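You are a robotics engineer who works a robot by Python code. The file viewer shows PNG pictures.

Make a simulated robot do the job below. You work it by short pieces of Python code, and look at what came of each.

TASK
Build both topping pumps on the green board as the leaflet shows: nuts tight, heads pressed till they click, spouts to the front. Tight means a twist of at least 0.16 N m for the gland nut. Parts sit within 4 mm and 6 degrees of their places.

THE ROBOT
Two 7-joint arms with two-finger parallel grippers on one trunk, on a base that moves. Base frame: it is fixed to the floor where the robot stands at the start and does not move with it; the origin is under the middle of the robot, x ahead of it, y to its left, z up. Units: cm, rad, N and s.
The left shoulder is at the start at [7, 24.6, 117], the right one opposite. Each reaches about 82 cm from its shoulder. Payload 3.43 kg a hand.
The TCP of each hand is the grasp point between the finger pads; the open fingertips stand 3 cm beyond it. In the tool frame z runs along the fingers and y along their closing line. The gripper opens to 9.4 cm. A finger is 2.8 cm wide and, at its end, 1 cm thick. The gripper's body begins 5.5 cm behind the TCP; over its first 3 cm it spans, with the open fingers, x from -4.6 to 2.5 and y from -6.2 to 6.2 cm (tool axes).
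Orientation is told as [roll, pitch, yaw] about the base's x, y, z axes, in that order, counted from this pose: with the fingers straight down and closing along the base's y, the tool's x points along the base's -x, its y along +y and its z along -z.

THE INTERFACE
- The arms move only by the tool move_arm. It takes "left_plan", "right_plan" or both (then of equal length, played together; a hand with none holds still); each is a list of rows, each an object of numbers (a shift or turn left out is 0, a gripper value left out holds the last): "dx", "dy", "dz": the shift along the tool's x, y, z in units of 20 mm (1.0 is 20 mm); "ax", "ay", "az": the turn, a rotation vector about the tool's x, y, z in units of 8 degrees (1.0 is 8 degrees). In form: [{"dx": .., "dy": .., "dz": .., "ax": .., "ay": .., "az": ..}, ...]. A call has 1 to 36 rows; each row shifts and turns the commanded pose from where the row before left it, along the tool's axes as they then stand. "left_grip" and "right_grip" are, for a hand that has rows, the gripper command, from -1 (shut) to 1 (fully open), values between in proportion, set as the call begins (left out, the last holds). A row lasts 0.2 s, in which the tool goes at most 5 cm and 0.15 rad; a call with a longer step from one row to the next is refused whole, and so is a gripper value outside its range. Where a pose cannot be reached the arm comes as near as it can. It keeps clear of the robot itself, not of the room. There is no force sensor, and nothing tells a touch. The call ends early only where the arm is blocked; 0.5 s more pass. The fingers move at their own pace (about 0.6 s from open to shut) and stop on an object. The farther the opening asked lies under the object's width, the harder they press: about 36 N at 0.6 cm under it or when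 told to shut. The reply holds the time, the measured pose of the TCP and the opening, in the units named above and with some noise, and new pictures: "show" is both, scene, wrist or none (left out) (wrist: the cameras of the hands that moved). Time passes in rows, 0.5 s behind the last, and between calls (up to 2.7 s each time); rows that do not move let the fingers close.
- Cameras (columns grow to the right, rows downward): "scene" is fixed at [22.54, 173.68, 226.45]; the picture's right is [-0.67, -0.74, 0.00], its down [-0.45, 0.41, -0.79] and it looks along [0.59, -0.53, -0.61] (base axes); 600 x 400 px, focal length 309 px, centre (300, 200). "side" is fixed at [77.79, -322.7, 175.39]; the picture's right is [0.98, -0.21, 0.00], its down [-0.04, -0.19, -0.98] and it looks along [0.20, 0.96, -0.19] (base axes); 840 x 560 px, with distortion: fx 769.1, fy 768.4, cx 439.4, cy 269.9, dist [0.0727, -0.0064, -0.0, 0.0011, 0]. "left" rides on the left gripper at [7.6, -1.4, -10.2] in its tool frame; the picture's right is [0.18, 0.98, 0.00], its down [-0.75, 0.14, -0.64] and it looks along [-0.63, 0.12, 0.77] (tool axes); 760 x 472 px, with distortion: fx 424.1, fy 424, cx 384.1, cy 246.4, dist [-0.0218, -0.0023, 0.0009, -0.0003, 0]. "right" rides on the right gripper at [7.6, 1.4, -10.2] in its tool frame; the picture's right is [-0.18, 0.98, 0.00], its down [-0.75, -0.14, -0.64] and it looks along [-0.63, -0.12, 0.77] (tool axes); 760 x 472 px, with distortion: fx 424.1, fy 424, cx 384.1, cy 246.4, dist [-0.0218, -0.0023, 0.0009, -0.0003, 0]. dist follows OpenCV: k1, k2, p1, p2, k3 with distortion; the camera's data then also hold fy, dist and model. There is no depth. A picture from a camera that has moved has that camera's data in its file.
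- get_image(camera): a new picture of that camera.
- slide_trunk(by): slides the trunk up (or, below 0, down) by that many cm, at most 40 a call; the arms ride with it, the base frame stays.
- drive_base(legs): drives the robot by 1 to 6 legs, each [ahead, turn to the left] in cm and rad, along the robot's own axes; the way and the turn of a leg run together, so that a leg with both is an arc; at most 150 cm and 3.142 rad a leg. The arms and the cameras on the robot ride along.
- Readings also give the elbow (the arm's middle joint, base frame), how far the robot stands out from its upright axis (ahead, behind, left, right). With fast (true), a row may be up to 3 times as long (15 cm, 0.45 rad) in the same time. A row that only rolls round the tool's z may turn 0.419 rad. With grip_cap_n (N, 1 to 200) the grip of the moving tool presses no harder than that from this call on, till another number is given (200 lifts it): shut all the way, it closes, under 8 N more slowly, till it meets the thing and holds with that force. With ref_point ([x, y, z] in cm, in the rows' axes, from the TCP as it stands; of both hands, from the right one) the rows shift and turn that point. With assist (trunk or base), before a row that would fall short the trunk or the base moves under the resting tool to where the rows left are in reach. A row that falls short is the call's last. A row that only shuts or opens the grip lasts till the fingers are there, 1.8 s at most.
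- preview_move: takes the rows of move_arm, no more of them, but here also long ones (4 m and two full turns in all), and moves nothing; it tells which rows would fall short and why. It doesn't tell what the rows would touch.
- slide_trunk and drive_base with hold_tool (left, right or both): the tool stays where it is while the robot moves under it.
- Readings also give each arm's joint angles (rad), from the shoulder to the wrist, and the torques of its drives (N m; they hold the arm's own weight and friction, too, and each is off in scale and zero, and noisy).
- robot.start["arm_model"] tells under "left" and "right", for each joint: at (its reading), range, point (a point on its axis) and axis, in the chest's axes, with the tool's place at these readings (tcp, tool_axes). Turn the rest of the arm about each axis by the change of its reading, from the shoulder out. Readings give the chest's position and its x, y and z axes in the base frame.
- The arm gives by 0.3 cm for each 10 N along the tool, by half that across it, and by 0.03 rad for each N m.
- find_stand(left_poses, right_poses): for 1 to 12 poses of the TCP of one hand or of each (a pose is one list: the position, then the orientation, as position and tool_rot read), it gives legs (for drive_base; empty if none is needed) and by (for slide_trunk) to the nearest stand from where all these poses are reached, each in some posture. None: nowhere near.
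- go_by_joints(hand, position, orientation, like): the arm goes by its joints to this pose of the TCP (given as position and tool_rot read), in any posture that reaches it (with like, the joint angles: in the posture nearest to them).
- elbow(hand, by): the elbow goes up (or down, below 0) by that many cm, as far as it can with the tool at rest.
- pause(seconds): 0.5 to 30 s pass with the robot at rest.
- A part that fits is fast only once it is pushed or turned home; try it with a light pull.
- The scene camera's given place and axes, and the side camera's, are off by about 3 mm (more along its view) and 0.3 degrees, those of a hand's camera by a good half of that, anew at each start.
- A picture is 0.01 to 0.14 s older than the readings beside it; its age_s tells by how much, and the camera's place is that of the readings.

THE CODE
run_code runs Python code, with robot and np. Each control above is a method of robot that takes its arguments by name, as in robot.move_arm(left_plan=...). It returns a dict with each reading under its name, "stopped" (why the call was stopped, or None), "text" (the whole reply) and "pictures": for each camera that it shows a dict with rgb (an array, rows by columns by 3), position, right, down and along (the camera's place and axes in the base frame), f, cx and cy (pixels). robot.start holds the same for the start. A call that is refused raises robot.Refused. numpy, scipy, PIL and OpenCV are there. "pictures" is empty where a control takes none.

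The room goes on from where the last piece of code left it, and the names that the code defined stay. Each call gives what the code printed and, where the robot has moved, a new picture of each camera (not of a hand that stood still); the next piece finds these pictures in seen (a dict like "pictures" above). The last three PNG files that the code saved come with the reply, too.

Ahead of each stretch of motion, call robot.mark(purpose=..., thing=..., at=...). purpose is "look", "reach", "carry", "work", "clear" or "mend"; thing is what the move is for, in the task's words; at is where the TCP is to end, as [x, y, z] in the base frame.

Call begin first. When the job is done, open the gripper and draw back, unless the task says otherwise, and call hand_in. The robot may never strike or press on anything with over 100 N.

Request:
begin()

```text
The code runs in /workdir/runs/start0.
time_s: 0.0
left_position: [49.19, 36.06, 127.45]
left_tool_rot: [-0.001, 0.0, 0.001]
left_gripper_width: 9.39
left_joint angles: [2.876, -0.003, -0.339, 1.344, 0.689, -1.88, 0.272]
left_joint torques: [13.44, -3.64, -0.35, -8.27, -0.1, 0.02, -0.04]
left_elbow: [17.24, 25.5, 144.1]
right_position: [35.1, -7.18, 118.74]
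right_tool_rot: [0.001, -0.001, -0.003]
right_gripper_width: 9.4
right_joint angles: [2.541, 0.581, 1.234, 1.99, 1.813, 1.824, -2.471]
right_joint torques: [7.51, 1.31, 5.06, -6.34, 0.05, 0.02, 0.01]
right_elbow: [22.41, -38.24, 137.72]
trunk travel left (down, up): [-75.0, 9.0]
robot x, y, heading: [-0.06, -0.1, -0.002]
stands out: [54.1, 27.2, 42.3, 45.1]
chest position: [-0.02, 0.1, 116.92]
chest axes: [[1.0, 0.0, -0.0001], [0.0, 1.0, 0.0], [0.0001, 0.0, 1.0]]
at 0 s; pictures: scene, right, left, side
```

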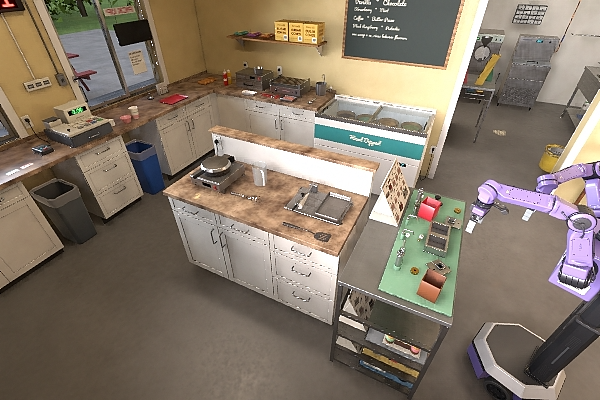

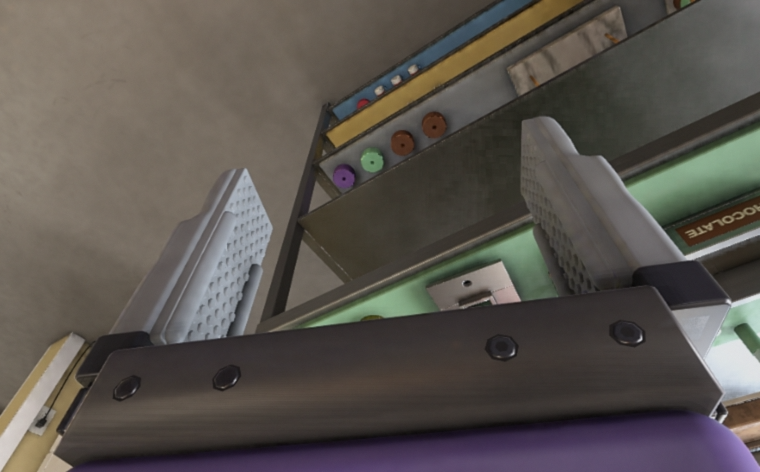

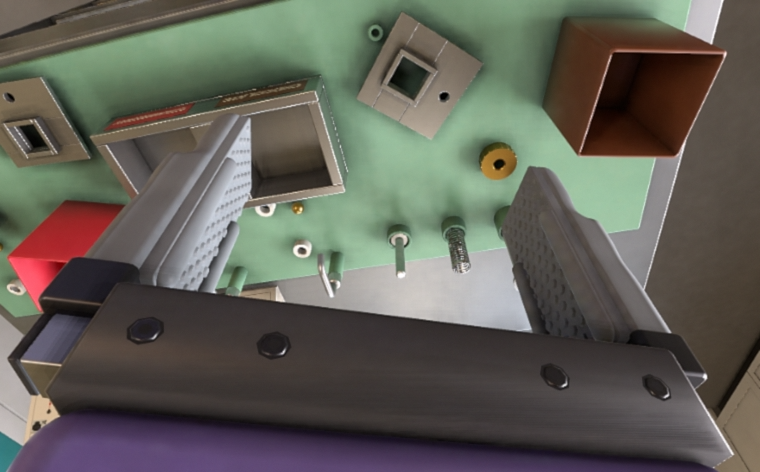

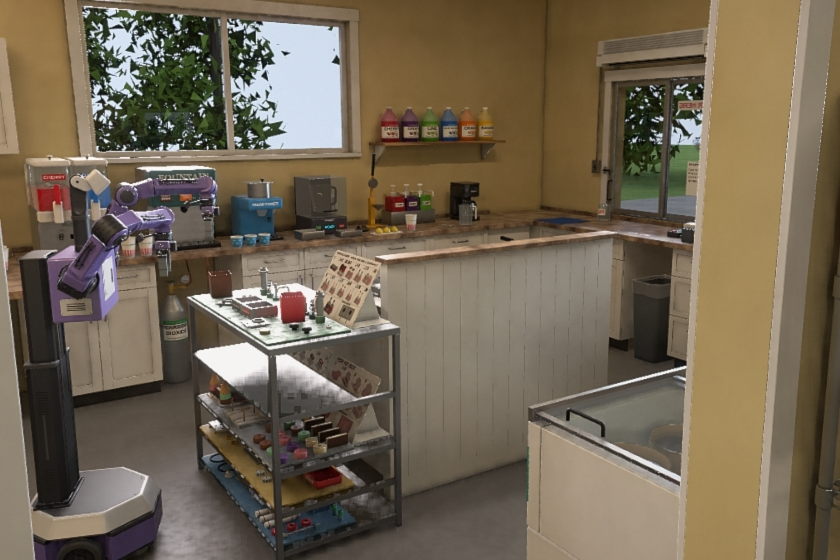

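```python
import os, json
from PIL import Image
print(os.getcwd(), os.listdir('.'))
s=robot.start
for k,v in s.items():
    if k not in('pictures','text'): print(k, v)
for c,p in s['pictures'].items():
    print(c,{k:v for k,v in p.items() if k!='rgb'}, p['rgb'].shape)
def crop(rgb,box,scale,name):
    im=Image.fromarray(rgb).crop(box)
    im=im.resize((int(im.width*scale),int(im.height*scale)),Image.LANCZOS); im.save(name)
P=s['pictures']
crop(P['scene']['rgb'],(350,150,500,330),6,'a.png')
crop(P['side']['rgb'],(180,230,410,370),5,'b.png')
crop(P['left']['rgb'],(0,0,760,330),2,'c.png')
```

```text
/workdir/runs/start0 ['now.json', '.link', '.new', '.mark', '.shown', 'printed.txt', 'pics']
stopped None
time_s 0.0
left_position [49.19, 36.06, 127.45]
left_tool_rot [-0.001, 0.0, 0.001]
left_gripper_width 9.39
left_joint angles [2.876, -0.003, -0.339, 1.344, 0.689, -1.88, 0.272]
left_joint torques [13.44, -3.64, -0.35, -8.27, -0.1, 0.02, -0.04]
left_elbow [17.24, 25.5, 144.1]
right_position [35.1, -7.18, 118.74]
right_tool_rot [0.001, -0.001, -0.003]
right_gripper_width 9.4
right_joint angles [2.541, 0.581, 1.234, 1.99, 1.813, 1.824, -2.471]
right_joint torques [7.51, 1.31, 5.06, -6.34, 0.05, 0.02, 0.01]
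right_elbow [22.41, -38.24, 137.72]
trunk travel left (down, up) [-75.0, 9.0]
robot x, y, heading [-0.06, -0.1, -0.002]
stands out [54.1, 27.2, 42.3, 45.1]
chest position [-0.02, 0.1, 116.92]
chest axes [[1.0, 0.0, -0.0001], [0.0, 1.0, 0.0], [0.0001, 0.0, 1.0]]
arm_model {'left': {'at': [2.87665, -0.00297, -0.33824, 1.34355, 0.6901, -1.87972, 0.27175], 'range': [[-1.15192, 2.96706], [-0.40143, 2.56563], [-2.56563, 2.56563], [0.03491, 2.51327], [-2.86234, 2.86234], [-2.86234, 2.86234], [-3.00197, 3.00197]], 'point': [[6.99, 17.7, 0.01], [6.99, 24.62, 0.01], [9.26, 24.6, 8.39], [17.26, 25.52, 27.22], [27.54, 28.74, 29.94], [49.06, 36.08, 29.44], [49.06, 36.08, 23.94]], 'axis': [[0.0, -1.0, 0.0], [-0.9652, 0.0, 0.2617], [-0.2617, 0.003, -0.9652], [-0.3195, 0.9433, 0.0895], [-0.9463, -0.3226, 0.0221], [-0.2325, -0.8342, 0.5001], [-0.0001, 0.0, 1.0]], 'slides': [False, False, False, False, False, False, False], 'tcp': [49.06, 36.08, 10.44], 'tool_axes': [[-1.0, 0.0001, -0.0001], [0.0001, 1.0, 0.0], [0.0001, 0.0, -1.0]]}, 'right': {'at': [2.54155, 0.58067, 1.23342, 1.99037, 1.81392, 1.82404, -2.47156], 'range': [[-1.15192, 2.96706], [-0.40143, 2.56563], [-2.56563, 2.56563], [0.03491, 2.51327], [-2.86234, 2.86234], [-2.86234, 2.86234], [-3.00197, 3.00197]], 'point': [[6.99, -17.71, 0.01], [6.99, -24.63, 0.01], [11.09, -29.4, 6.0], [22.33, -38.18, 20.7], [27.76, -28.6, 22.2], [35.13, -7.13, 20.8], [35.14, -7.13, 15.3]], 'axis': [[0.0, -1.0, 0.0], [0.8254, 0.0, -0.5646], [0.4721, -0.5485, 0.6901], [-0.6764, 0.2767, 0.6826], [0.324, 0.944, -0.0616], [-0.5349, 0.6807, -0.5005], [0.0011, 0.0003, -1.0]], 'slides': [False, False, False, False, False, False, False], 'tcp': [35.15, -7.13, 1.8], 'tool_axes': [[-1.0, 0.0034, -0.0011], [0.0034, 1.0, 0.0003], [0.0011, 0.0003, -1.0]]}}
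scene {'position': array([ 22.54, 173.68, 226.45]), 'right': array([-0.6711, -0.7413,  0.    ]), 'down': array([-0.4502,  0.4076, -0.7945]), 'along': array([ 0.589 , -0.5332, -0.6073]), 'f': 308.9, 'cx': 300.0, 'cy': 200.0, 'age_s': 0.054} (400, 600, 3)
right {'position': array([ 27.53,  -5.64, 129.07]), 'right': array([0.1877, 0.9823, 0.0014]), 'down': array([ 0.7517, -0.1445,  0.6435]), 'along': array([ 0.6322, -0.1198, -0.7655]), 'f': 424.1, 'cx': 384.1, 'cy': 246.4, 'fy': 424.0, 'dist': array([-0.0218, -0.0023,  0.0009, -0.0003,  0.    ]), 'model': 'radial', 'age_s': 0.033} (472, 760, 3)
left {'position': array([ 41.59,  34.59, 137.71]), 'right': array([-1.843e-01,  9.828e-01, -8.000e-04]), 'down': array([0.7539, 0.142 , 0.6414]), 'along': array([ 0.6305,  0.1176, -0.7672]), 'f': 424.1, 'cx': 384.1, 'cy': 246.4, 'fy': 424.0, 'dist': array([-0.0218, -0.0023,  0.0009, -0.0003,  0.    ]), 'model': 'radial', 'age_s': 0.044} (472, 760, 3)
side {'position': array([  77.79, -322.7 ,  175.39]), 'right': array([ 0.978 , -0.2084,  0.    ]), 'down': array([-0.0396, -0.1857, -0.9818]), 'along': array([ 0.2046,  0.9603, -0.1898]), 'f': 769.1, 'cx': 439.4, 'cy': 269.9, 'fy': 768.4, 'dist': array([ 0.0727, -0.0064, -0.    ,  0.0011,  0.    ]), 'model': 'radial', 'age_s': 0.094} (560, 840, 3)
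at 0 s; pictures: a.png, b.png, c.png
```

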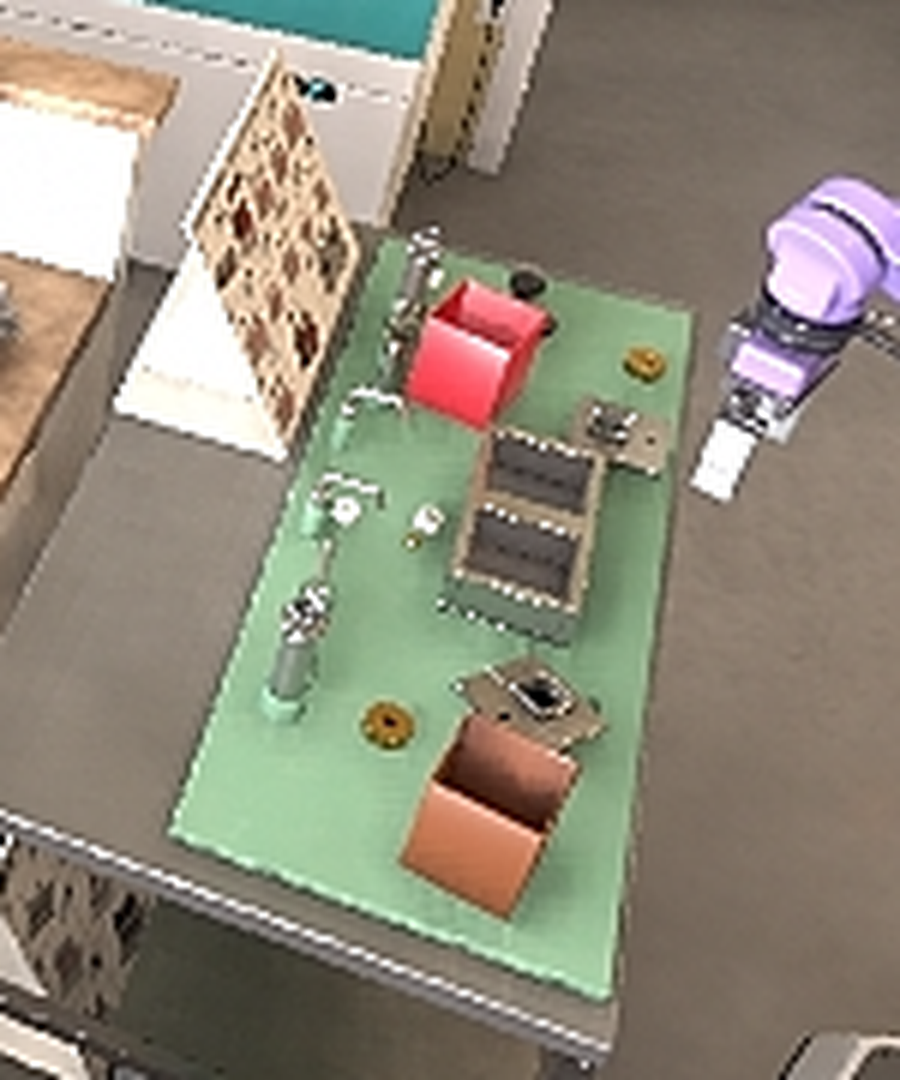

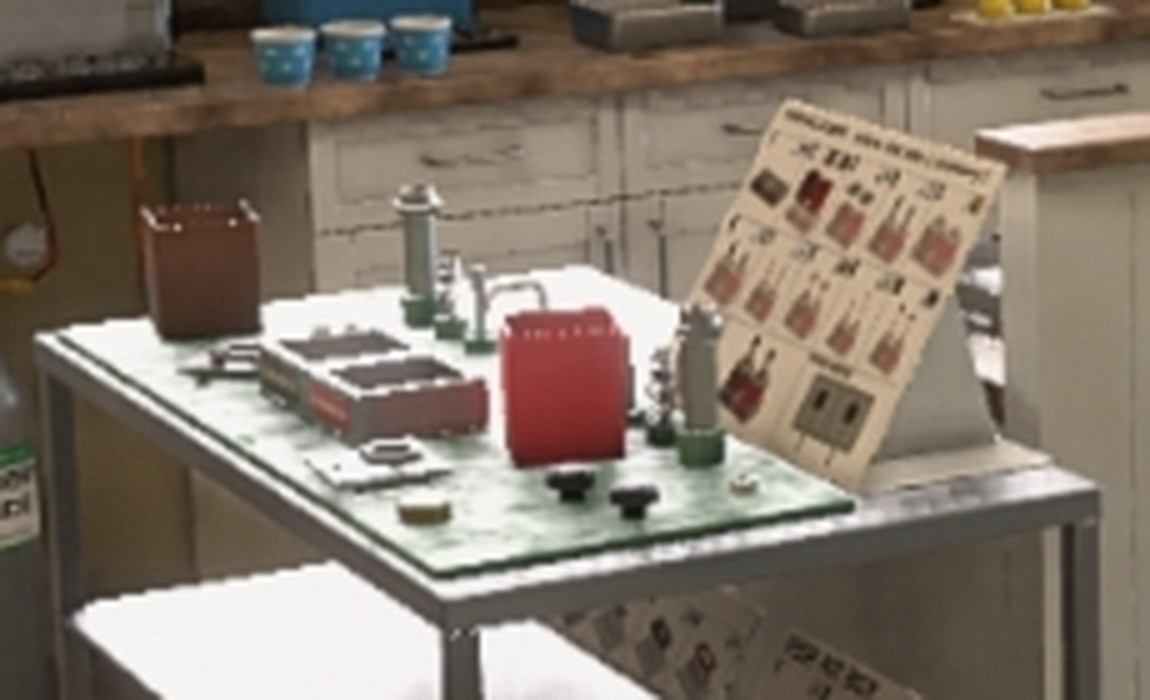

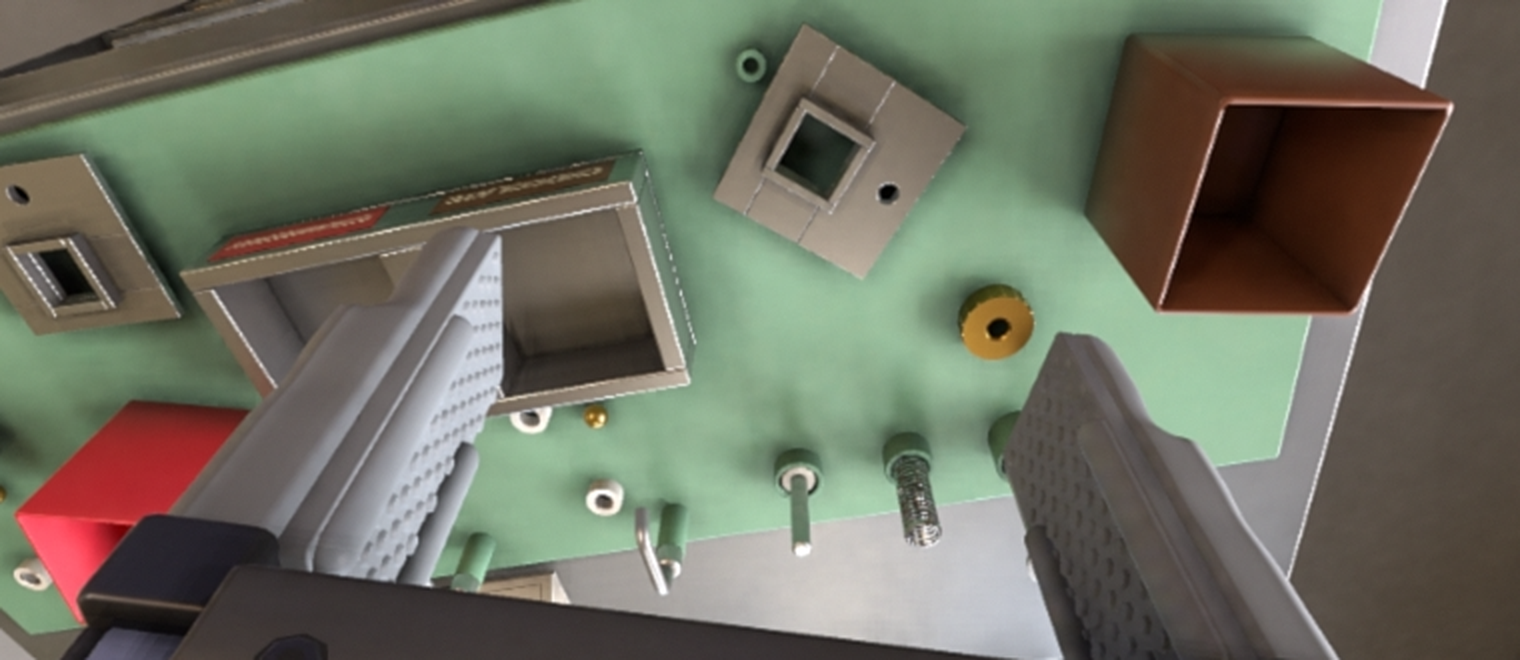

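```python
lib = r'''
import numpy as np, cv2, pickle, os
from PIL import Image, ImageDraw
from scipy.spatial.transform import Rotation as Rot
from scipy.optimize import least_squares
np.set_printoptions(precision=3, suppress=True, linewidth=160)
R0=np.diag([-1.,1.,-1.])
def rpy2R(r): return Rot.from_euler('xyz',r).as_matrix()@R0
def R2rpy(R): return Rot.from_matrix(R@R0.T).as_euler('xyz')
def Kd(p):
    K=np.array([[p['f'],0,p['cx']],[0,p.get('fy',p['f']),p['cy']],[0,0,1.]])
    return K,np.array(p.get('dist',np.zeros(5)),float)
def camR(p):
    M=np.array([p['right'],p['down'],p['along']],float)
    U,_,Vt=np.linalg.svd(M); return U@Vt
def ray(p,uv):
    K,d=Kd(p); n=cv2.undistortPoints(np.array(uv,float).reshape(-1,1,2),K,d).reshape(-1,2)
    v=np.c_[n,np.ones(len(n))]@camR(p); v/=np.linalg.norm(v,axis=1)[:,None]
    return v[0] if np.ndim(uv)==1 else v
def proj(p,X):
    K,d=Kd(p); Y=(np.array(X,float).reshape(-1,3)-p['position'])@camR(p).T
    uv=cv2.projectPoints(Y,np.zeros(3),np.zeros(3),K,d)[0].reshape(-1,2)
    return uv[0] if np.ndim(X)==1 else uv
def onz(p,uv,z):
    v=ray(p,uv); o=np.array(p['position'])
    return o+v*((z-o[2])/v[...,2])[...,None]
def tri(*obs):
    A=np.zeros((3,3));b=np.zeros(3)
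    for p,uv in obs:
        v=ray(p,uv); M=np.eye(3)-np.outer(v,v); w=1/np.linalg.norm(np.array(p['position'])-[60,0,90])**2*p['f']**2
        A+=M*w; b+=M@p['position']*w
    X=np.linalg.solve(A,b)
    return X,[np.round(proj(p,X)-uv,1) for p,uv in obs]
def crop(rgb,box,scale,name,rot=False):
    im=Image.fromarray(rgb).crop(box)
    im=im.resize((int(im.width*scale),int(im.height*scale)),Image.LANCZOS)
    if rot: im=im.rotate(180)
    im.save(name)
def gcrop(p,box,scale,name,step=10,marks=None,lines=None,gamma=1.0):
    rgb=p['rgb']
    if gamma!=1: rgb=(255*(rgb/255.)**gamma).astype(np.uint8)
    im=Image.fromarray(rgb).crop(box); im=im.resize((int(im.width*scale),int(im.height*scale)),Image.BICUBIC)
    d=ImageDraw.Draw(im)
    f=lambda u,v:((u+.5-box[0])*scale,(v+.5-box[1])*scale)
    if step:
        for u in range((box[0]//step+1)*step,box[2],step):
            x=f(u,0)[0]; d.line([x,0,x,8],fill='yellow'); d.text((x+2,8),str(u),fill='yellow')
        for v in range((box[1]//step+1)*step,box[3],step):
            y=f(0,v)[1]; d.line([0,y,8,y],fill='yellow'); d.text((10,y-5),str(v),fill='yellow')
    if marks is not None:
        for m in marks:
            x,y=f(*m); d.line([x-5,y,x+5,y],fill='cyan'); d.line([x,y-5,x,y+5],fill='cyan')
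    if lines is not None:
        for L in lines: d.line([f(*q) for q in L],fill='magenta')
    if name: im.save(name)
    return im
'''
open('lib.py','w').write(lib); exec(lib)
P0=robot.start['pictures']
sc=lambda u,v:(350+u/6-.5,150+v/6-.5)
sd=lambda u,v:(180+u/5-.5,230+v/5-.5)
for n,a,b in [('nr',(690,315),(437,572)),('fr',(385,240),(853,503)),('nl',(608,998),(55,333)),('ltl',(190,230),(787,100)),('ltr',(278,52),(1005,165)),('lbr',(358,255),(862,487)),('nutR',(645,360),(424,505)),('barrelL',(305,605),(418,190)),('barrelR',(423,240),(700,310))]:
    print(n,tri((P0['scene'],sc(*a)),(P0['side'],sd(*b))))
print(tri((P0['scene'],sc(388,720)),(P0['left'],(498,163))))
print(tri((P0['scene'],sc(170,832)),(P0['left'],(640,228))))
print(os.listdir('pics')); print(open('now.json').read()[:600])
```

```text
nr (array([ 72.634, -30.242,  91.43 ]), [array([0.4, 0.2]), array([ 0.3, -0.1])])
fr (array([105.575, -17.074,  91.382]), [array([0.1, 0.1]), array([ 0.1, -0.1])])
nl (array([35.952, 62.711, 91.185]), [array([0.8, 0.5]), array([ 0.3, -0. ])])
ltl (array([104.674,  31.962, 116.845]), [array([-0.2, -0.3]), array([-0.1,  0.1])])
ltr (array([119.819,  -6.064, 116.912]), [array([-0.3, -0.4]), array([-0.2,  0.2])])
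lbr (array([106.657, -12.148,  91.28 ]), [array([-0.3, -0.3]), array([-0.2,  0.1])])
nutR (array([ 71.61 , -15.9  ,  92.935]), [array([0.5, 0.3]), array([ 0.3, -0.1])])
barrelL (array([ 70.917,  57.26 , 105.089]), [array([0.9, 0.8]), array([ 0.4, -0.2])])
barrelR (array([ 94.49 ,  -1.461, 104.691]), [array([0.1, 0.1]), array([ 0.1, -0.1])])
(array([63.167, 52.287, 93.065]), [array([0. , 0.1]), array([-0.,  0.])])
(array([69.808, 75.893, 91.391]), [array([-0.1, -0.1]), array([ 0., -0.])])
['001_scene.png', '001_right.png', '000_scene.png', '000_left.json', '001_right.json', '000_left.png', '000_scene.json', '001_side.png', '001_side.json', '000_right.png', '001_left.png', '001_left.json', '000_side.json', '001_scene.json', '000_right.json', '000_side.png']
{"scene": "pics/001_scene", "right": "pics/001_right", "left": "pics/001_left", "side": "pics/001_side"}
at 0 s; pictures: none, as the robot has not moved
```

```python
th=np.arctan2(72.634-35.952,62.711+30.242); print(np.degrees(th))
U=np.array([np.cos(th),np.sin(th),0]);V=np.array([-np.sin(th),np.cos(th),0]);Z=np.array([0,0,1.])
O=np.array([(72.634+35.952)/2,(62.711-30.242)/2,0])
def B(u,v,z): return O+u*U+v*V+z*Z
def toB(X): X=np.array(X)-O; return np.stack([X@U,X@V,X[...,2]],-1)
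def ortho(p,z,ur,vr,s,name=None,grid=5):
    us=np.arange(ur[1],ur[0],-1/s);vs=np.arange(vr[1],vr[0],-1/s)
    UU,VV=np.meshgrid(us,vs,indexing='ij')
    X=O+UU[...,None]*U+VV[...,None]*V+z*Z
    uv=proj(p,X.reshape(-1,3)).reshape(len(us),len(vs),2).astype(np.float32)
    im=Image.fromarray(cv2.remap(p['rgb'],uv[...,0],uv[...,1],cv2.INTER_CUBIC))
    d=ImageDraw.Draw(im)
    if grid:
        for u in np.arange(np.ceil(ur[0]/grid)*grid,ur[1],grid):
            y=(ur[1]-u)*s; d.line([0,y,10,y],fill='yellow'); d.text((12,y-5),'%g'%u,fill='yellow')
        for v in np.arange(np.ceil(vr[0]/grid)*grid,vr[1],grid):
            x=(vr[1]-v)*s; d.line([x,0,x,10],fill='yellow'); d.text((x+2,10),'%g'%v,fill='yellow')
    if name: im.save(name)
    return im
ortho(P0['left'],91.3,(-5,45),(-55,55),13,'a.png')
ortho(P0['scene'],91.3,(-5,45),(-55,55),13,'b.png')
gcrop(P0['side'],(0,380,420,560),3,'c.png',step=20)
print(toB([0,0,0]))
for X in [(104.674,31.962,116.845),(119.819,-6.064,116.912),(106.657,-12.148,91.28)]: print(toB(X))
for z in (10,15,20,25): print(z,onz(P0['scene'],(487,322),z),onz(P0['scene'],(471,340),z),onz(P0['scene'],(521,324),z))
```

```text
21.53565677628614
[-56.462   4.829   0.   ]
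[ 52.637  -3.864 116.845]
[ 52.766 -44.795 116.912]
[ 38.29  -45.623  91.28 ]
10 [ 23.689 -19.254  10.   ] [25.543  3.885 10.   ] [  5.739 -36.634  10.   ]
15 [ 23.663 -14.797  15.   ] [25.473  7.807 15.   ] [  6.127 -31.776  15.   ]
20 [ 23.636 -10.34   20.   ] [25.404 11.73  20.   ] [  6.515 -26.917  20.   ]
25 [23.61  -5.884 25.   ] [25.335 15.652 25.   ] [  6.903 -22.059  25.   ]
at 0 s; pictures: a.png, b.png, c.png
```

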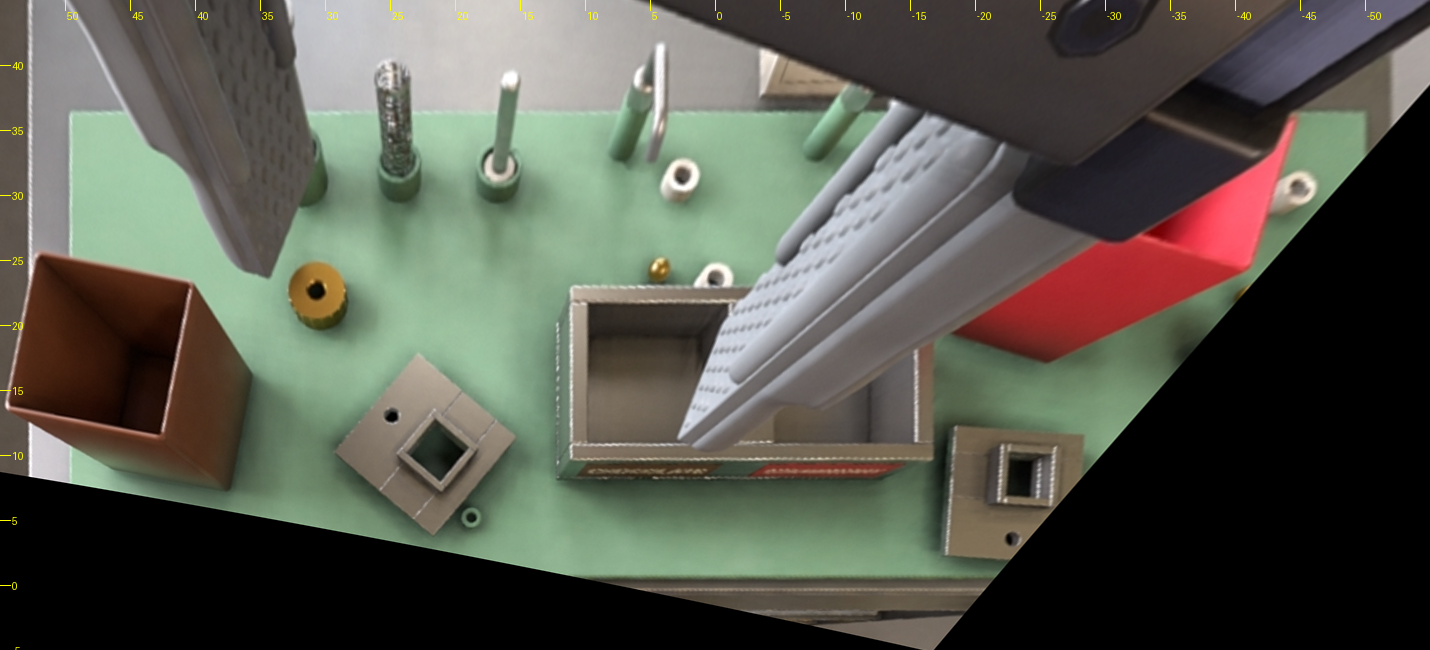

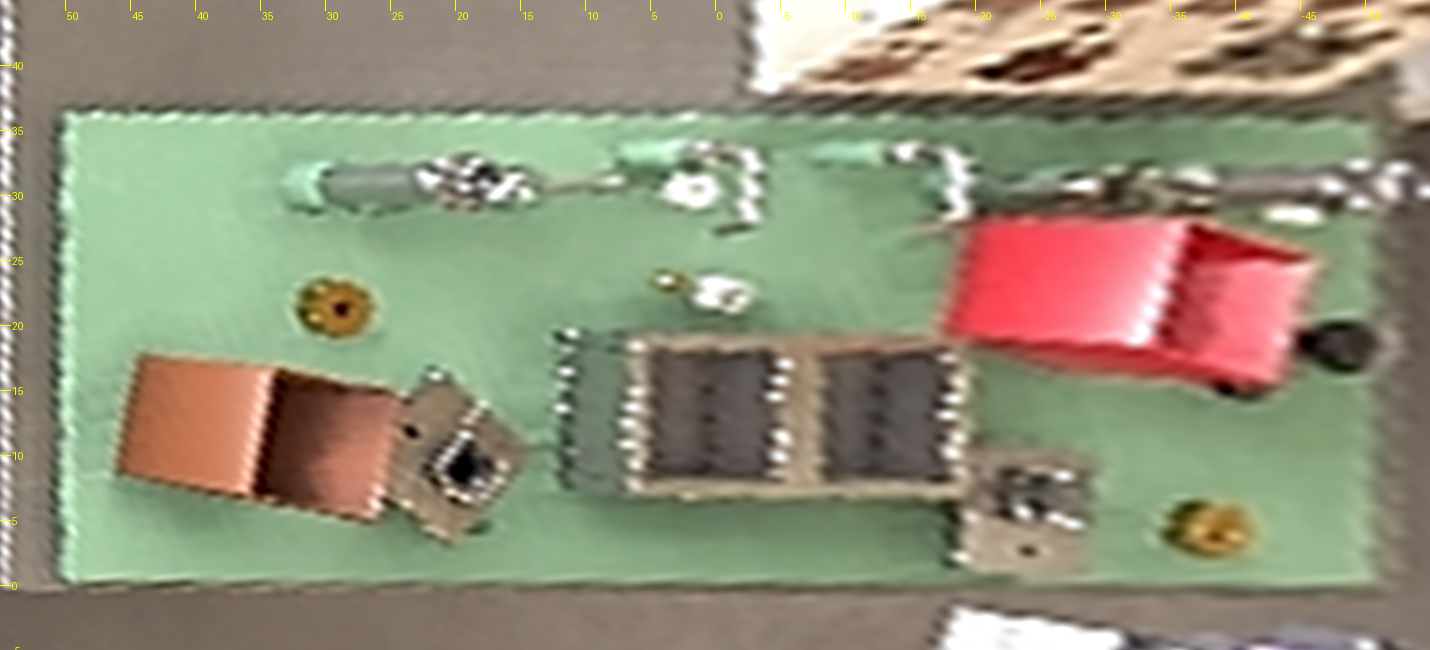

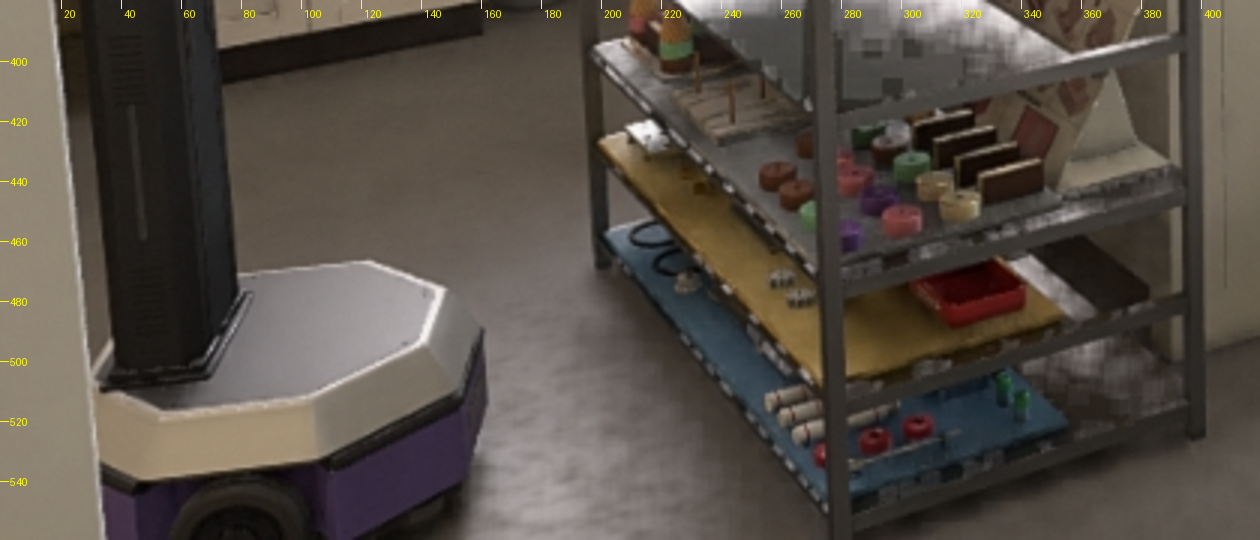

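```python
lib2=r'''
AM=robot.start['arm_model']
def fk_chest(h,q,full=False):
    m=AM[h]; R=np.eye(3); t=np.zeros(3); pts=[];axs=[]
    for i in range(7):
        a=np.array(m['axis'][i]);a=a/np.linalg.norm(a);p=np.array(m['point'][i])
        pts.append(R@p+t);axs.append(R@a)
        Ri=cv2.Rodrigues(a*(q[i]-m['at'][i]))[0]
        t=R@(p-Ri@p)+t; R=R@Ri
    T=R@np.array(m['tcp'])+t; Rt=R@np.array(m['tool_axes']).T
    return (T,Rt,np.array(pts),np.array(axs)) if full else (T,Rt)
def ik_chest(h,p,R,q0,it=80,margin=0.05):
    lo,hi=np.array(AM[h]['range']).T; lo=lo+margin;hi=hi-margin; q=np.clip(np.array(q0,float),lo,hi)
    for k in range(it):
        T,Rt,pts,axs=fk_chest(h,q,True)
        e=np.r_[(p-T)/25,cv2.Rodrigues(R@Rt.T)[0].ravel()]
        if np.linalg.norm(e)<1e-3: break
        J=np.vstack([np.cross(axs,T-pts).T/25,axs.T])
        for _ in range(3):
            dq=J.T@np.linalg.solve(J@J.T+1e-3*np.eye(6),e)
            bad=((q<=lo)&(dq<0))|((q>=hi)&(dq>0))
            if not (bad&(np.abs(J).sum(0)>0)).any(): break
            J[:,bad]=0
        dq*=min(1,0.3/max(1e-9,np.abs(dq).max())); q=np.clip(q+dq,lo,hi)
    return q,np.linalg.norm(e)
'''
open('lib2.py','w').write(lib2); exec(lib2)
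for h in('left','right'):
    p=np.array(AM[h]['point']); print(np.linalg.norm(p[3]-p[1]),np.linalg.norm(p[5]-p[3]),np.linalg.norm(p[5]-AM[h]['tcp']))
q0=AM['left']['at']
for ub in(-35,-33):
  for (u,v,z) in [(31,31.5,104),(31,31.5,112),(31,24.5,98),(31,16.5,98),(33,7,100),(30,3,94),(23,4,94),(13,6,105),(13,6,125),(13,-6,125),(13,41,103),(5,19,94)]:
    out=[]
    for pitch in(0,-0.3):
        q,e=ik_chest('left',np.array([u-ub,v,z-117.]),rpy2R([0,pitch,0]),q0); out.append((round(e,3),np.round(q,2)))
    print(ub,(u,v,z),*out)
```

```text
29.097542851588 33.580976757682315 19.0
29.10316477636066 33.58500409408938 19.000010526312874
-35 (31, 31.5, 104) (np.float64(0.0), array([ 2.1 ,  0.02, -0.23,  0.81,  0.65, -1.55,  0.27])) (np.float64(0.0), array([ 2.33, -0.02, -0.23,  1.25,  0.56, -0.94, -0.05]))
-35 (31, 31.5, 112) (np.float64(0.0), array([ 2.15,  0.04, -0.21,  0.65,  0.73, -1.82,  0.41])) (np.float64(0.0), array([ 2.42, -0.03, -0.25,  1.17,  0.59, -1.16,  0.05]))
-35 (31, 24.5, 98) (np.float64(0.0), array([ 2.03, -0.1 , -0.19,  0.88,  0.63, -1.39,  0.3 ])) (np.float64(0.0), array([ 2.24, -0.15, -0.18,  1.3 ,  0.57, -0.79, -0.  ]))
-35 (31, 16.5, 98) (np.float64(0.001), array([ 2.01, -0.23, -0.16,  0.83,  0.67, -1.42,  0.45])) (np.float64(0.0), array([ 2.23, -0.31, -0.15,  1.26,  0.61, -0.82,  0.15]))
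-35 (33, 7, 100) (np.float64(0.052), array([ 1.66, -0.29, -0.21,  0.1 ,  0.82, -1.88,  0.87])) (np.float64(0.0), array([ 2.13, -0.35,  0.01,  0.96,  0.37, -1.01,  0.54]))
-35 (30, 3, 94) (np.float64(0.001), array([ 1.78, -0.35,  0.07,  0.48,  0.45, -1.53,  0.8 ])) (np.float64(0.0), array([ 2.09, -0.35,  0.18,  1.06,  0.07, -0.84,  0.72]))
-35 (23, 4, 94) (np.float64(0.0), array([ 2.17, -0.35,  0.18,  1.18,  0.36, -1.12,  0.66])) (np.float64(0.0), array([ 2.33, -0.35,  0.26,  1.48, -0.01, -0.61,  0.73]))
-35 (13, 6, 105) (np.float64(0.0), array([ 2.75, -0.35,  0.27,  1.71,  0.56, -1.13,  0.56])) (np.float64(0.0), array([ 2.9 , -0.35,  0.36,  1.93,  0.35, -0.68,  0.53]))
-35 (13, 6, 125) (np.float64(0.012), array([ 2.92, -0.35,  0.15,  1.33,  0.89, -1.86,  0.81])) (np.float64(0.0), array([ 2.91,  0.13,  0.67,  1.6 , -0.03, -1.43,  1.14]))
-35 (13, -6, 125) (np.float64(0.0), array([ 2.7 , -0.35,  0.51,  0.98,  0.7 , -1.96,  1.25])) (np.float64(0.0), array([ 2.92, -0.32,  0.57,  1.28,  0.39, -1.49,  1.09]))
-35 (13, 41, 103) (np.float64(0.001), array([ 2.64,  0.1 , -0.39,  1.76,  0.41, -1.03, -0.2 ])) (np.float64(0.0), array([ 2.79,  0.14, -0.41,  1.99,  0.44, -0.61, -0.51]))
-35 (5, 19, 94) (np.float64(0.0), array([ 2.71, -0.35,  0.06,  2.2 ,  0.75, -0.63, -0.16])) (np.float64(0.0), array([ 2.78, -0.21,  0.16,  2.4 ,  0.94, -0.1 , -0.63]))
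-33 (31, 31.5, 104) (np.float64(0.001), array([ 2.2 ,  0.  , -0.24,  0.99,  0.62, -1.45,  0.21])) (np.float64(0.0), array([ 2.39, -0.03, -0.23,  1.37,  0.55, -0.89, -0.09]))
-33 (31, 31.5, 112) (np.float64(0.0), array([ 2.27,  0.01, -0.23,  0.87,  0.69, -1.69,  0.33])) (np.float64(0.0), array([ 2.5 , -0.04, -0.25,  1.29,  0.58, -1.11,  0.01]))
-33 (31, 24.5, 98) (np.float64(0.0), array([ 2.12, -0.12, -0.19,  1.05,  0.62, -1.29,  0.25])) (np.float64(0.0), array([ 2.3 , -0.16, -0.17,  1.41,  0.57, -0.73, -0.04]))
-33 (31, 16.5, 98) (np.float64(0.0), array([ 2.11, -0.25, -0.15,  1.  ,  0.66, -1.32,  0.39])) (np.float64(0.0), array([ 2.3 , -0.33, -0.13,  1.38,  0.61, -0.76,  0.11]))
-33 (33, 7, 100) (np.float64(0.001), array([ 1.92, -0.33, -0.1 ,  0.56,  0.69, -1.61,  0.72])) (np.float64(0.0), array([ 2.22, -0.35,  0.06,  1.11,  0.34, -0.93,  0.53]))
-33 (30, 3, 94) (np.float64(0.0), array([ 1.93, -0.35,  0.12,  0.76,  0.4 , -1.36,  0.75])) (np.float64(0.0), array([ 2.16, -0.35,  0.21,  1.19,  0.03, -0.77,  0.73]))
-33 (23, 4, 94) (np.float64(0.0), array([ 2.24, -0.35,  0.21,  1.3 ,  0.34, -1.05,  0.65])) (np.float64(0.0), array([ 2.39, -0.35,  0.29,  1.58, -0.05, -0.56,  0.75]))
-33 (13, 6, 105) (np.float64(0.0), array([ 2.81, -0.35,  0.3 ,  1.79,  0.56, -1.1 ,  0.55])) (np.float64(0.0), array([ 2.92, -0.24,  0.44,  2.01,  0.12, -0.65,  0.71]))
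-33 (13, 6, 125) (np.float64(0.073), array([ 2.92, -0.35,  0.17,  1.32,  0.91, -1.91,  0.85])) (np.float64(0.0), array([ 2.9 ,  0.22,  0.77,  1.67, -0.12, -1.47,  1.25]))
-33 (13, -6, 125) (np.float64(0.0), array([ 2.79, -0.35,  0.51,  1.09,  0.72, -1.91,  1.22])) (np.float64(0.0), array([ 2.91, -0.21,  0.72,  1.36,  0.22, -1.48,  1.22]))
-33 (13, 41, 103) (np.float64(0.001), array([ 2.7 ,  0.1 , -0.41,  1.84,  0.39, -1.  , -0.22])) (np.float64(0.0), array([ 2.83,  0.11, -0.45,  2.06,  0.51, -0.59, -0.6 ]))
-33 (5, 19, 94) (np.float64(0.001), array([ 2.75, -0.35,  0.08,  2.28,  0.77, -0.59, -0.19])) (np.float64(0.008), array([ 2.81, -0.19,  0.19,  2.46,  1.04, -0.06, -0.74]))
at 0 s; pictures: none, as the robot has not moved
```

```python
robot.mark(purpose="reach",thing="green board",at=[float(x) for x in B(15.2,36.6,127.4)])
r=robot.drive_base(legs=[[23.0,0.378]])
print(r['text'])
x,y,hd=r['robot x, y, heading']; print(toB([x,y,0]),hd-th)
```

```text
time_s: 2.5
left_position: [53.55, 56.12, 127.44]
left_tool_rot: [-0.001, 0.0, 0.388]
left_gripper_width: 9.39
left_joint angles: [2.878, -0.003, -0.339, 1.344, 0.689, -1.88, 0.272]
left_joint torques: [13.2, -3.07, -0.36, -7.7, -0.15, 0.08, -0.13]
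left_elbow: [28.39, 34.35, 144.08]
right_position: [57.01, 10.93, 118.88]
right_tool_rot: [0.001, -0.002, 0.384]
right_gripper_width: 9.4
right_joint angles: [2.541, 0.581, 1.234, 1.99, 1.815, 1.826, -2.471]
right_joint torques: [7.58, 1.02, 5.02, -6.05, 0.02, -0.03, 0.03]
right_elbow: [57.02, -22.6, 137.81]
trunk travel left (down, up): [-75.0, 9.0]
robot x, y, heading: [21.91, 4.38, 0.388]
stands out: [54.0, 27.2, 42.3, 45.2]
chest position: [21.85, 4.24, 117.0]
chest axes: [[0.9256, 0.3785, 0.0008], [-0.3785, 0.9256, 0.0002], [-0.0006, -0.0005, 1.0]]
[-34.474   0.86    0.   ] 0.012131882674379035
at 2 s; pictures: scene, right, left, side
```

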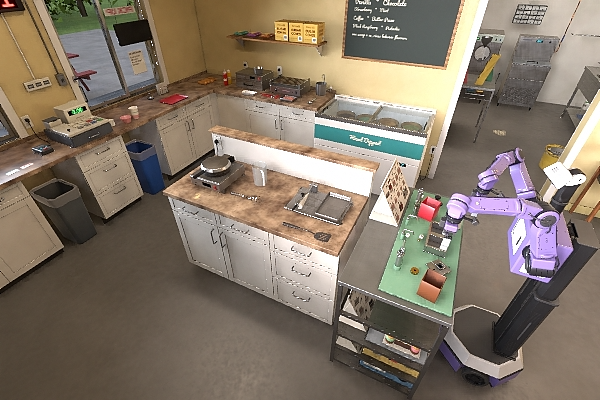

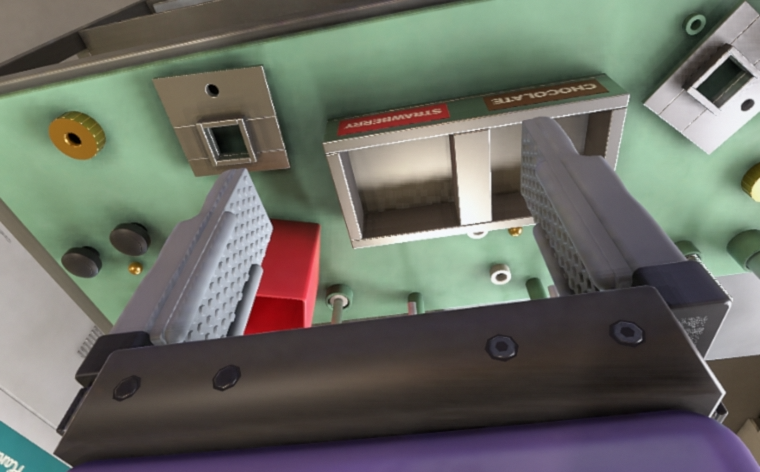

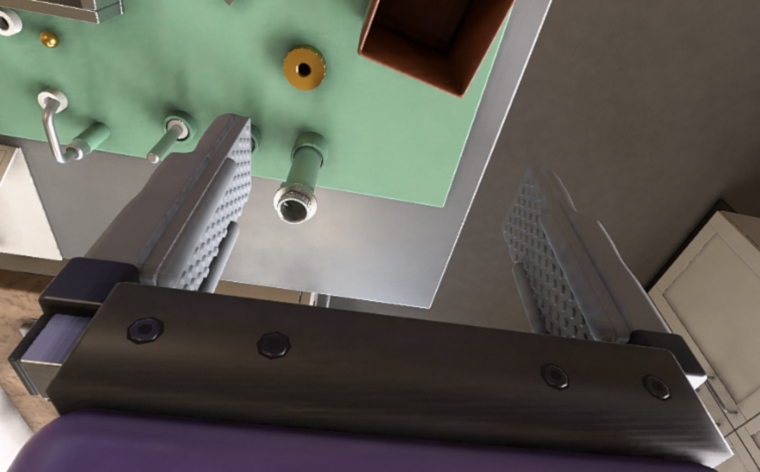

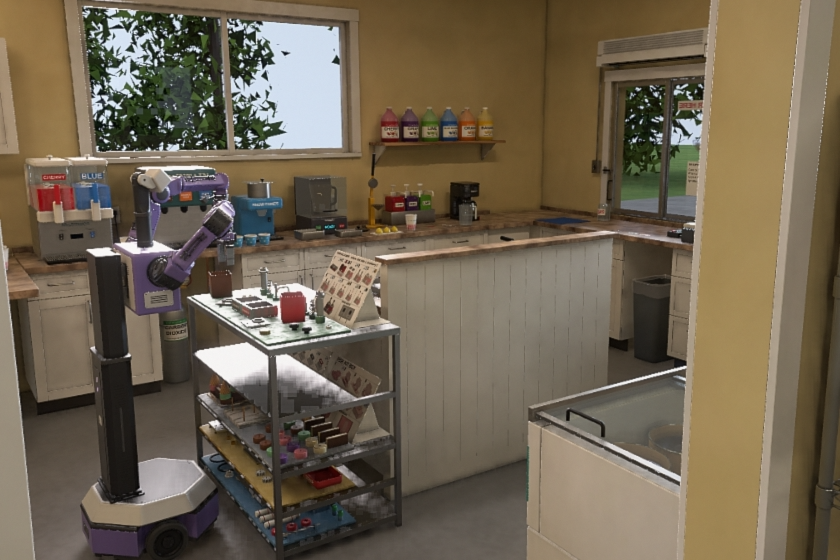

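```python
lib3=r'''
BR=np.c_[U,V,Z]
def camB(p):
    q=dict(p); q['position']=BR.T@(np.array(p['position'])-O)
    for k in('right','down','along'): q[k]=BR.T@np.array(p[k])
    return q
def E(roll=0,pitch=0,yaw=0): return rpy2R(np.radians([roll,pitch,yaw]))
def degs(R): return np.degrees(R2rpy(R))
def poseB(r,h): return BR.T@(np.array(r[h+'_position'])-O), BR.T@rpy2R(r[h+'_tool_rot'])
def W(p): return [float(round(x,2)) for x in O+BR@np.array(p,float)]
def Wpose(p,R): return W(p)+[float(x) for x in R2rpy(BR@R)]
def mark(purpose,thing,p): robot.mark(purpose=purpose,thing=thing,at=W(p))
def rv(R): return Rot.from_matrix(R).as_rotvec()
def RV(v): return Rot.from_rotvec(v).as_matrix()
def path(start,wps,v=3.2,w=0.125,blend=3.0,n=None,ease=True):
    """smooth poses per row through waypoints, corners rounded by blend cm"""
    pts=[start]+[(np.array(p,float),R) for p,R in wps]
    segs=[max(np.linalg.norm(b[0]-a[0])/v,np.linalg.norm(rv(b[1]@a[1].T))/w,1e-4) for a,b in zip(pts,pts[1:])]
    S=np.r_[0,np.cumsum(segs)]
    def at(s):
        s=min(max(s,0),S[-1]); i=min(np.searchsorted(S,s,side='right')-1,len(segs)-1); t=(s-S[i])/segs[i]
        a,b=pts[i],pts[i+1]
        return a[0]+t*(b[0]-a[0]), RV(t*rv(b[1]@a[1].T))@a[1]
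    def sm(s):
        for i in range(1,len(pts)-1):
            bl=blend[i-1] if np.ndim(blend) else blend
            d=min(bl/v,segs[i-1]*.5,segs[i]*.5)
            if d>1e-6 and abs(s-S[i])<d:
                t=(s-S[i]+d)/(2*d); a=at(S[i]-d);b=pts[i];c=at(S[i]+d)
                p=(1-t)**2*a[0]+2*t*(1-t)*b[0]+t*t*c[0]
                return p, RV((1-t)**2*rv(a[1]@b[1].T)+t*t*rv(c[1]@b[1].T))@b[1]
        return at(s)
    if n is None: n=int(np.ceil(S[-1]-1e-6))+(2 if ease and S[-1]>1 else 0); n=max(n,1)
    wt=np.ones(n)
    if ease and n>=3:
        if n>=6: wt[[0,-1]]=.35; wt[[1,-2]]=.75
        else: wt[[0,-1]]=.5
    ss=np.cumsum(wt)/wt.sum()*S[-1]
    return [sm(s) for s in ss]
def rows_of(start,poses):
    out=[];p,R=start
    for p2,R2 in poses:
        d=R.T@(p2-p)/2; a=rv(R.T@R2)/np.radians(8)
        out.append(dict(dx=float(d[0]),dy=float(d[1]),dz=float(d[2]),ax=float(a[0]),ay=float(a[1]),az=float(a[2]))); p,R=p2,R2
    return out
def upd(r):
    global ST
    ST=r; LOG.append({k:v for k,v in r.items() if k not in('pictures','text')})
def status(hs=('left','right')):
    for h in hs:
        p,R=poseB(ST,h); c=CMD[h]
        print(h,'p',np.round(p,2),'rpy',np.round(degs(R),1),'w',ST[h+'_gripper_width'],'err',np.round(p-c[0],2),np.round(np.degrees(rv(R@c[1].T)),1),'\n   q',ST[h+'_joint angles'],'tq',ST[h+'_joint torques'])
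    if ST.get('stopped'): print('STOPPED',ST['stopped'],ST['text'][:500])
def play(L=None,Rr=None,lg=None,rg=None,quiet=False,**kw):
    """L,Rr: lists of poses per row"""
    n=max(len(L or []),len(Rr or [])); pl={}
    for h,ps in(('left',L),('right',Rr)):
        if ps: pl[h]=list(ps)+[ps[-1]]*(n-len(ps))
    for i in range(0,n,36):
        a=dict(kw)
        for h,g in(('left',lg),('right',rg)):
            if h in pl:
                a[h+'_plan']=rows_of(CMD[h],pl[h][i:i+36])
                if g is not None: a[h+'_grip']=float(g)
        r=robot.move_arm(**a); upd(r)
        for h in pl: CMD[h]=pl[h][i:i+36][-1]
        if r['stopped']: break
    if not quiet or r['stopped']: status(list(pl))
    return r
def go(h,wps,grip=None,v=3.2,w=0.125,blend=3.0,n=None,ease=True,**kw):
    ps=path(CMD[h],wps,v,w,blend,n,ease)
    return play(L=ps,lg=grip,**kw) if h=='left' else play(Rr=ps,rg=grip,**kw)
def prev(h,wps,v=3.2,w=0.125,blend=3.0):
    ps=path(CMD[h],wps,v,w,blend)
    if len(ps)>36: ps=path(CMD[h],wps,v,w,blend,n=36)
    r=robot.preview_move(**{h+'_plan':rows_of(CMD[h],ps)}); print(h,len(ps),'rows:',r['text'][:700])
def G(wd): return float(np.clip(wd/9.4*2-1,-1,1))
def sync(h): CMD[h]=poseB(ST,h)
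def snap(c,name=None):
    r=robot.get_image(camera=c); p=camB(r['pictures'][c])
    if c in('left','right') and c+'_position' in r: p['tool']=poseB(r,c); p['width']=r[c+'_gripper_width']
    p['cam']=c
    if name: PIC[name]=p
    return p
CAMT={'left':(np.array([7.6,-1.4,-10.2]),np.array([[.1843,.9828,0],[-.754,.142,-.6414],[-.6305,.1176,.7672]])),
      'right':(np.array([7.6,1.4,-10.2]),np.array([[-.1843,.9828,0],[-.754,-.142,-.6414],[-.6305,-.1176,.7672]]))}
def vcam(h,p,R):
    t,M=CAMT[h]; A=M@R.T
    return dict(position=np.array(p)+R@t,right=A[0],down=A[1],along=A[2],f=424.1,fy=424.,cx=384.1,cy=246.4,dist=np.array([-0.0218,-0.0023,0.0009,-0.0003,0]))
def ortho(p,z,ur,vr,s,name=None,grid=5,marks=None):
    us=np.arange(ur[1],ur[0],-1/s);vs=np.arange(vr[1],vr[0],-1/s)
    UU,VV=np.meshgrid(us,vs,indexing='ij')
    X=np.stack([UU,VV,UU*0+z],-1)
    uv=proj(p,X.reshape(-1,3)).reshape(len(us),len(vs),2).astype(np.float32)
    im=Image.fromarray(cv2.remap(p['rgb'],uv[...,0],uv[...,1],cv2.INTER_CUBIC))
    d=ImageDraw.Draw(im)
    if grid:
        for u in np.arange(np.ceil(ur[0]/grid)*grid,ur[1],grid):
            y=(ur[1]-u)*s; d.line([0,y,10,y],fill='yellow'); d.text((12,y-5),'%g'%u,fill='yellow')
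        for v in np.arange(np.ceil(vr[0]/grid)*grid,vr[1],grid):
            x=(vr[1]-v)*s; d.line([x,0,x,10],fill='yellow'); d.text((x+2,10),'%g'%v,fill='yellow')
    if name: im.save(name)
    return im
'''
open('lib3.py','w').write(lib3); exec(lib3)
LOG=[];PIC={};CMD={};upd(r)
for h in('left','right'): sync(h)
for c in P0:
    PIC[c[0:2]+'0']=camB(P0[c]); PIC[c[0:2]+'0']['cam']=c
    if c in CMD: PIC[c[0:2]+'0']['tool']=poseB(robot.start,c)
rr=robot.get_image(camera='left'); print(rr.keys())
snap('left','le1');snap('right','ri1'); status()
LF=np.array([[52.7,-3.9,116.9],[52.7,-45.2,116.9],[38.3,-45.2,91.3],[38.3,-3.9,91.3]])
def lfpts(): 
    return [np.array([LF[0]+(LF[3]-LF[0])*t,LF[1]+(LF[2]-LF[1])*t]) for t in(0,.08,.38,.68,1)]+[LF[[0,3]],LF[[1,2]]]
ims=[]
for p,R in[((22,-24,124),E(0,-24,0)),((25,-24,124),E(0,-37,0))]:
    c=vcam('right',p,R); print(c['position'])
    ims.append(np.array(gcrop(PIC['ri1'],(0,0,760,472),1,None,0,lines=[proj(c,L) for L in lfpts()])))
Image.fromarray(np.hstack(ims)).save('a.png')
prev('right',[((22,-24,124),E(0,-24,0)),((25,-24,124),E(0,-37,0))])
```

```text
dict_keys(['stopped', 'text', 'taken', 'pictures'])
left p [ 13.95  37.37 127.44] rpy [-0.1  0.   0.7] w 9.39 err [0. 0. 0.] [0. 0. 0.] 
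   q [2.878, -0.003, -0.339, 1.344, 0.689, -1.88, 0.272] tq [13.2, -3.07, -0.36, -7.7, -0.15, 0.08, -0.13]
right p [  0.58  -5.93 118.88] rpy [ 0.1 -0.1  0.5] w 9.4 err [0. 0. 0.] [0. 0. 0.] 
   q [2.541, 0.581, 1.234, 1.99, 1.815, 1.826, -2.471] tq [7.58, 1.02, 5.02, -6.05, 0.02, -0.03, 0.03]
[ 10.908 -22.6   130.227]
[ 12.792 -22.6   127.572]
right 13 rows: every row is in reach
at 2 s; pictures: scene, side, a.png
```

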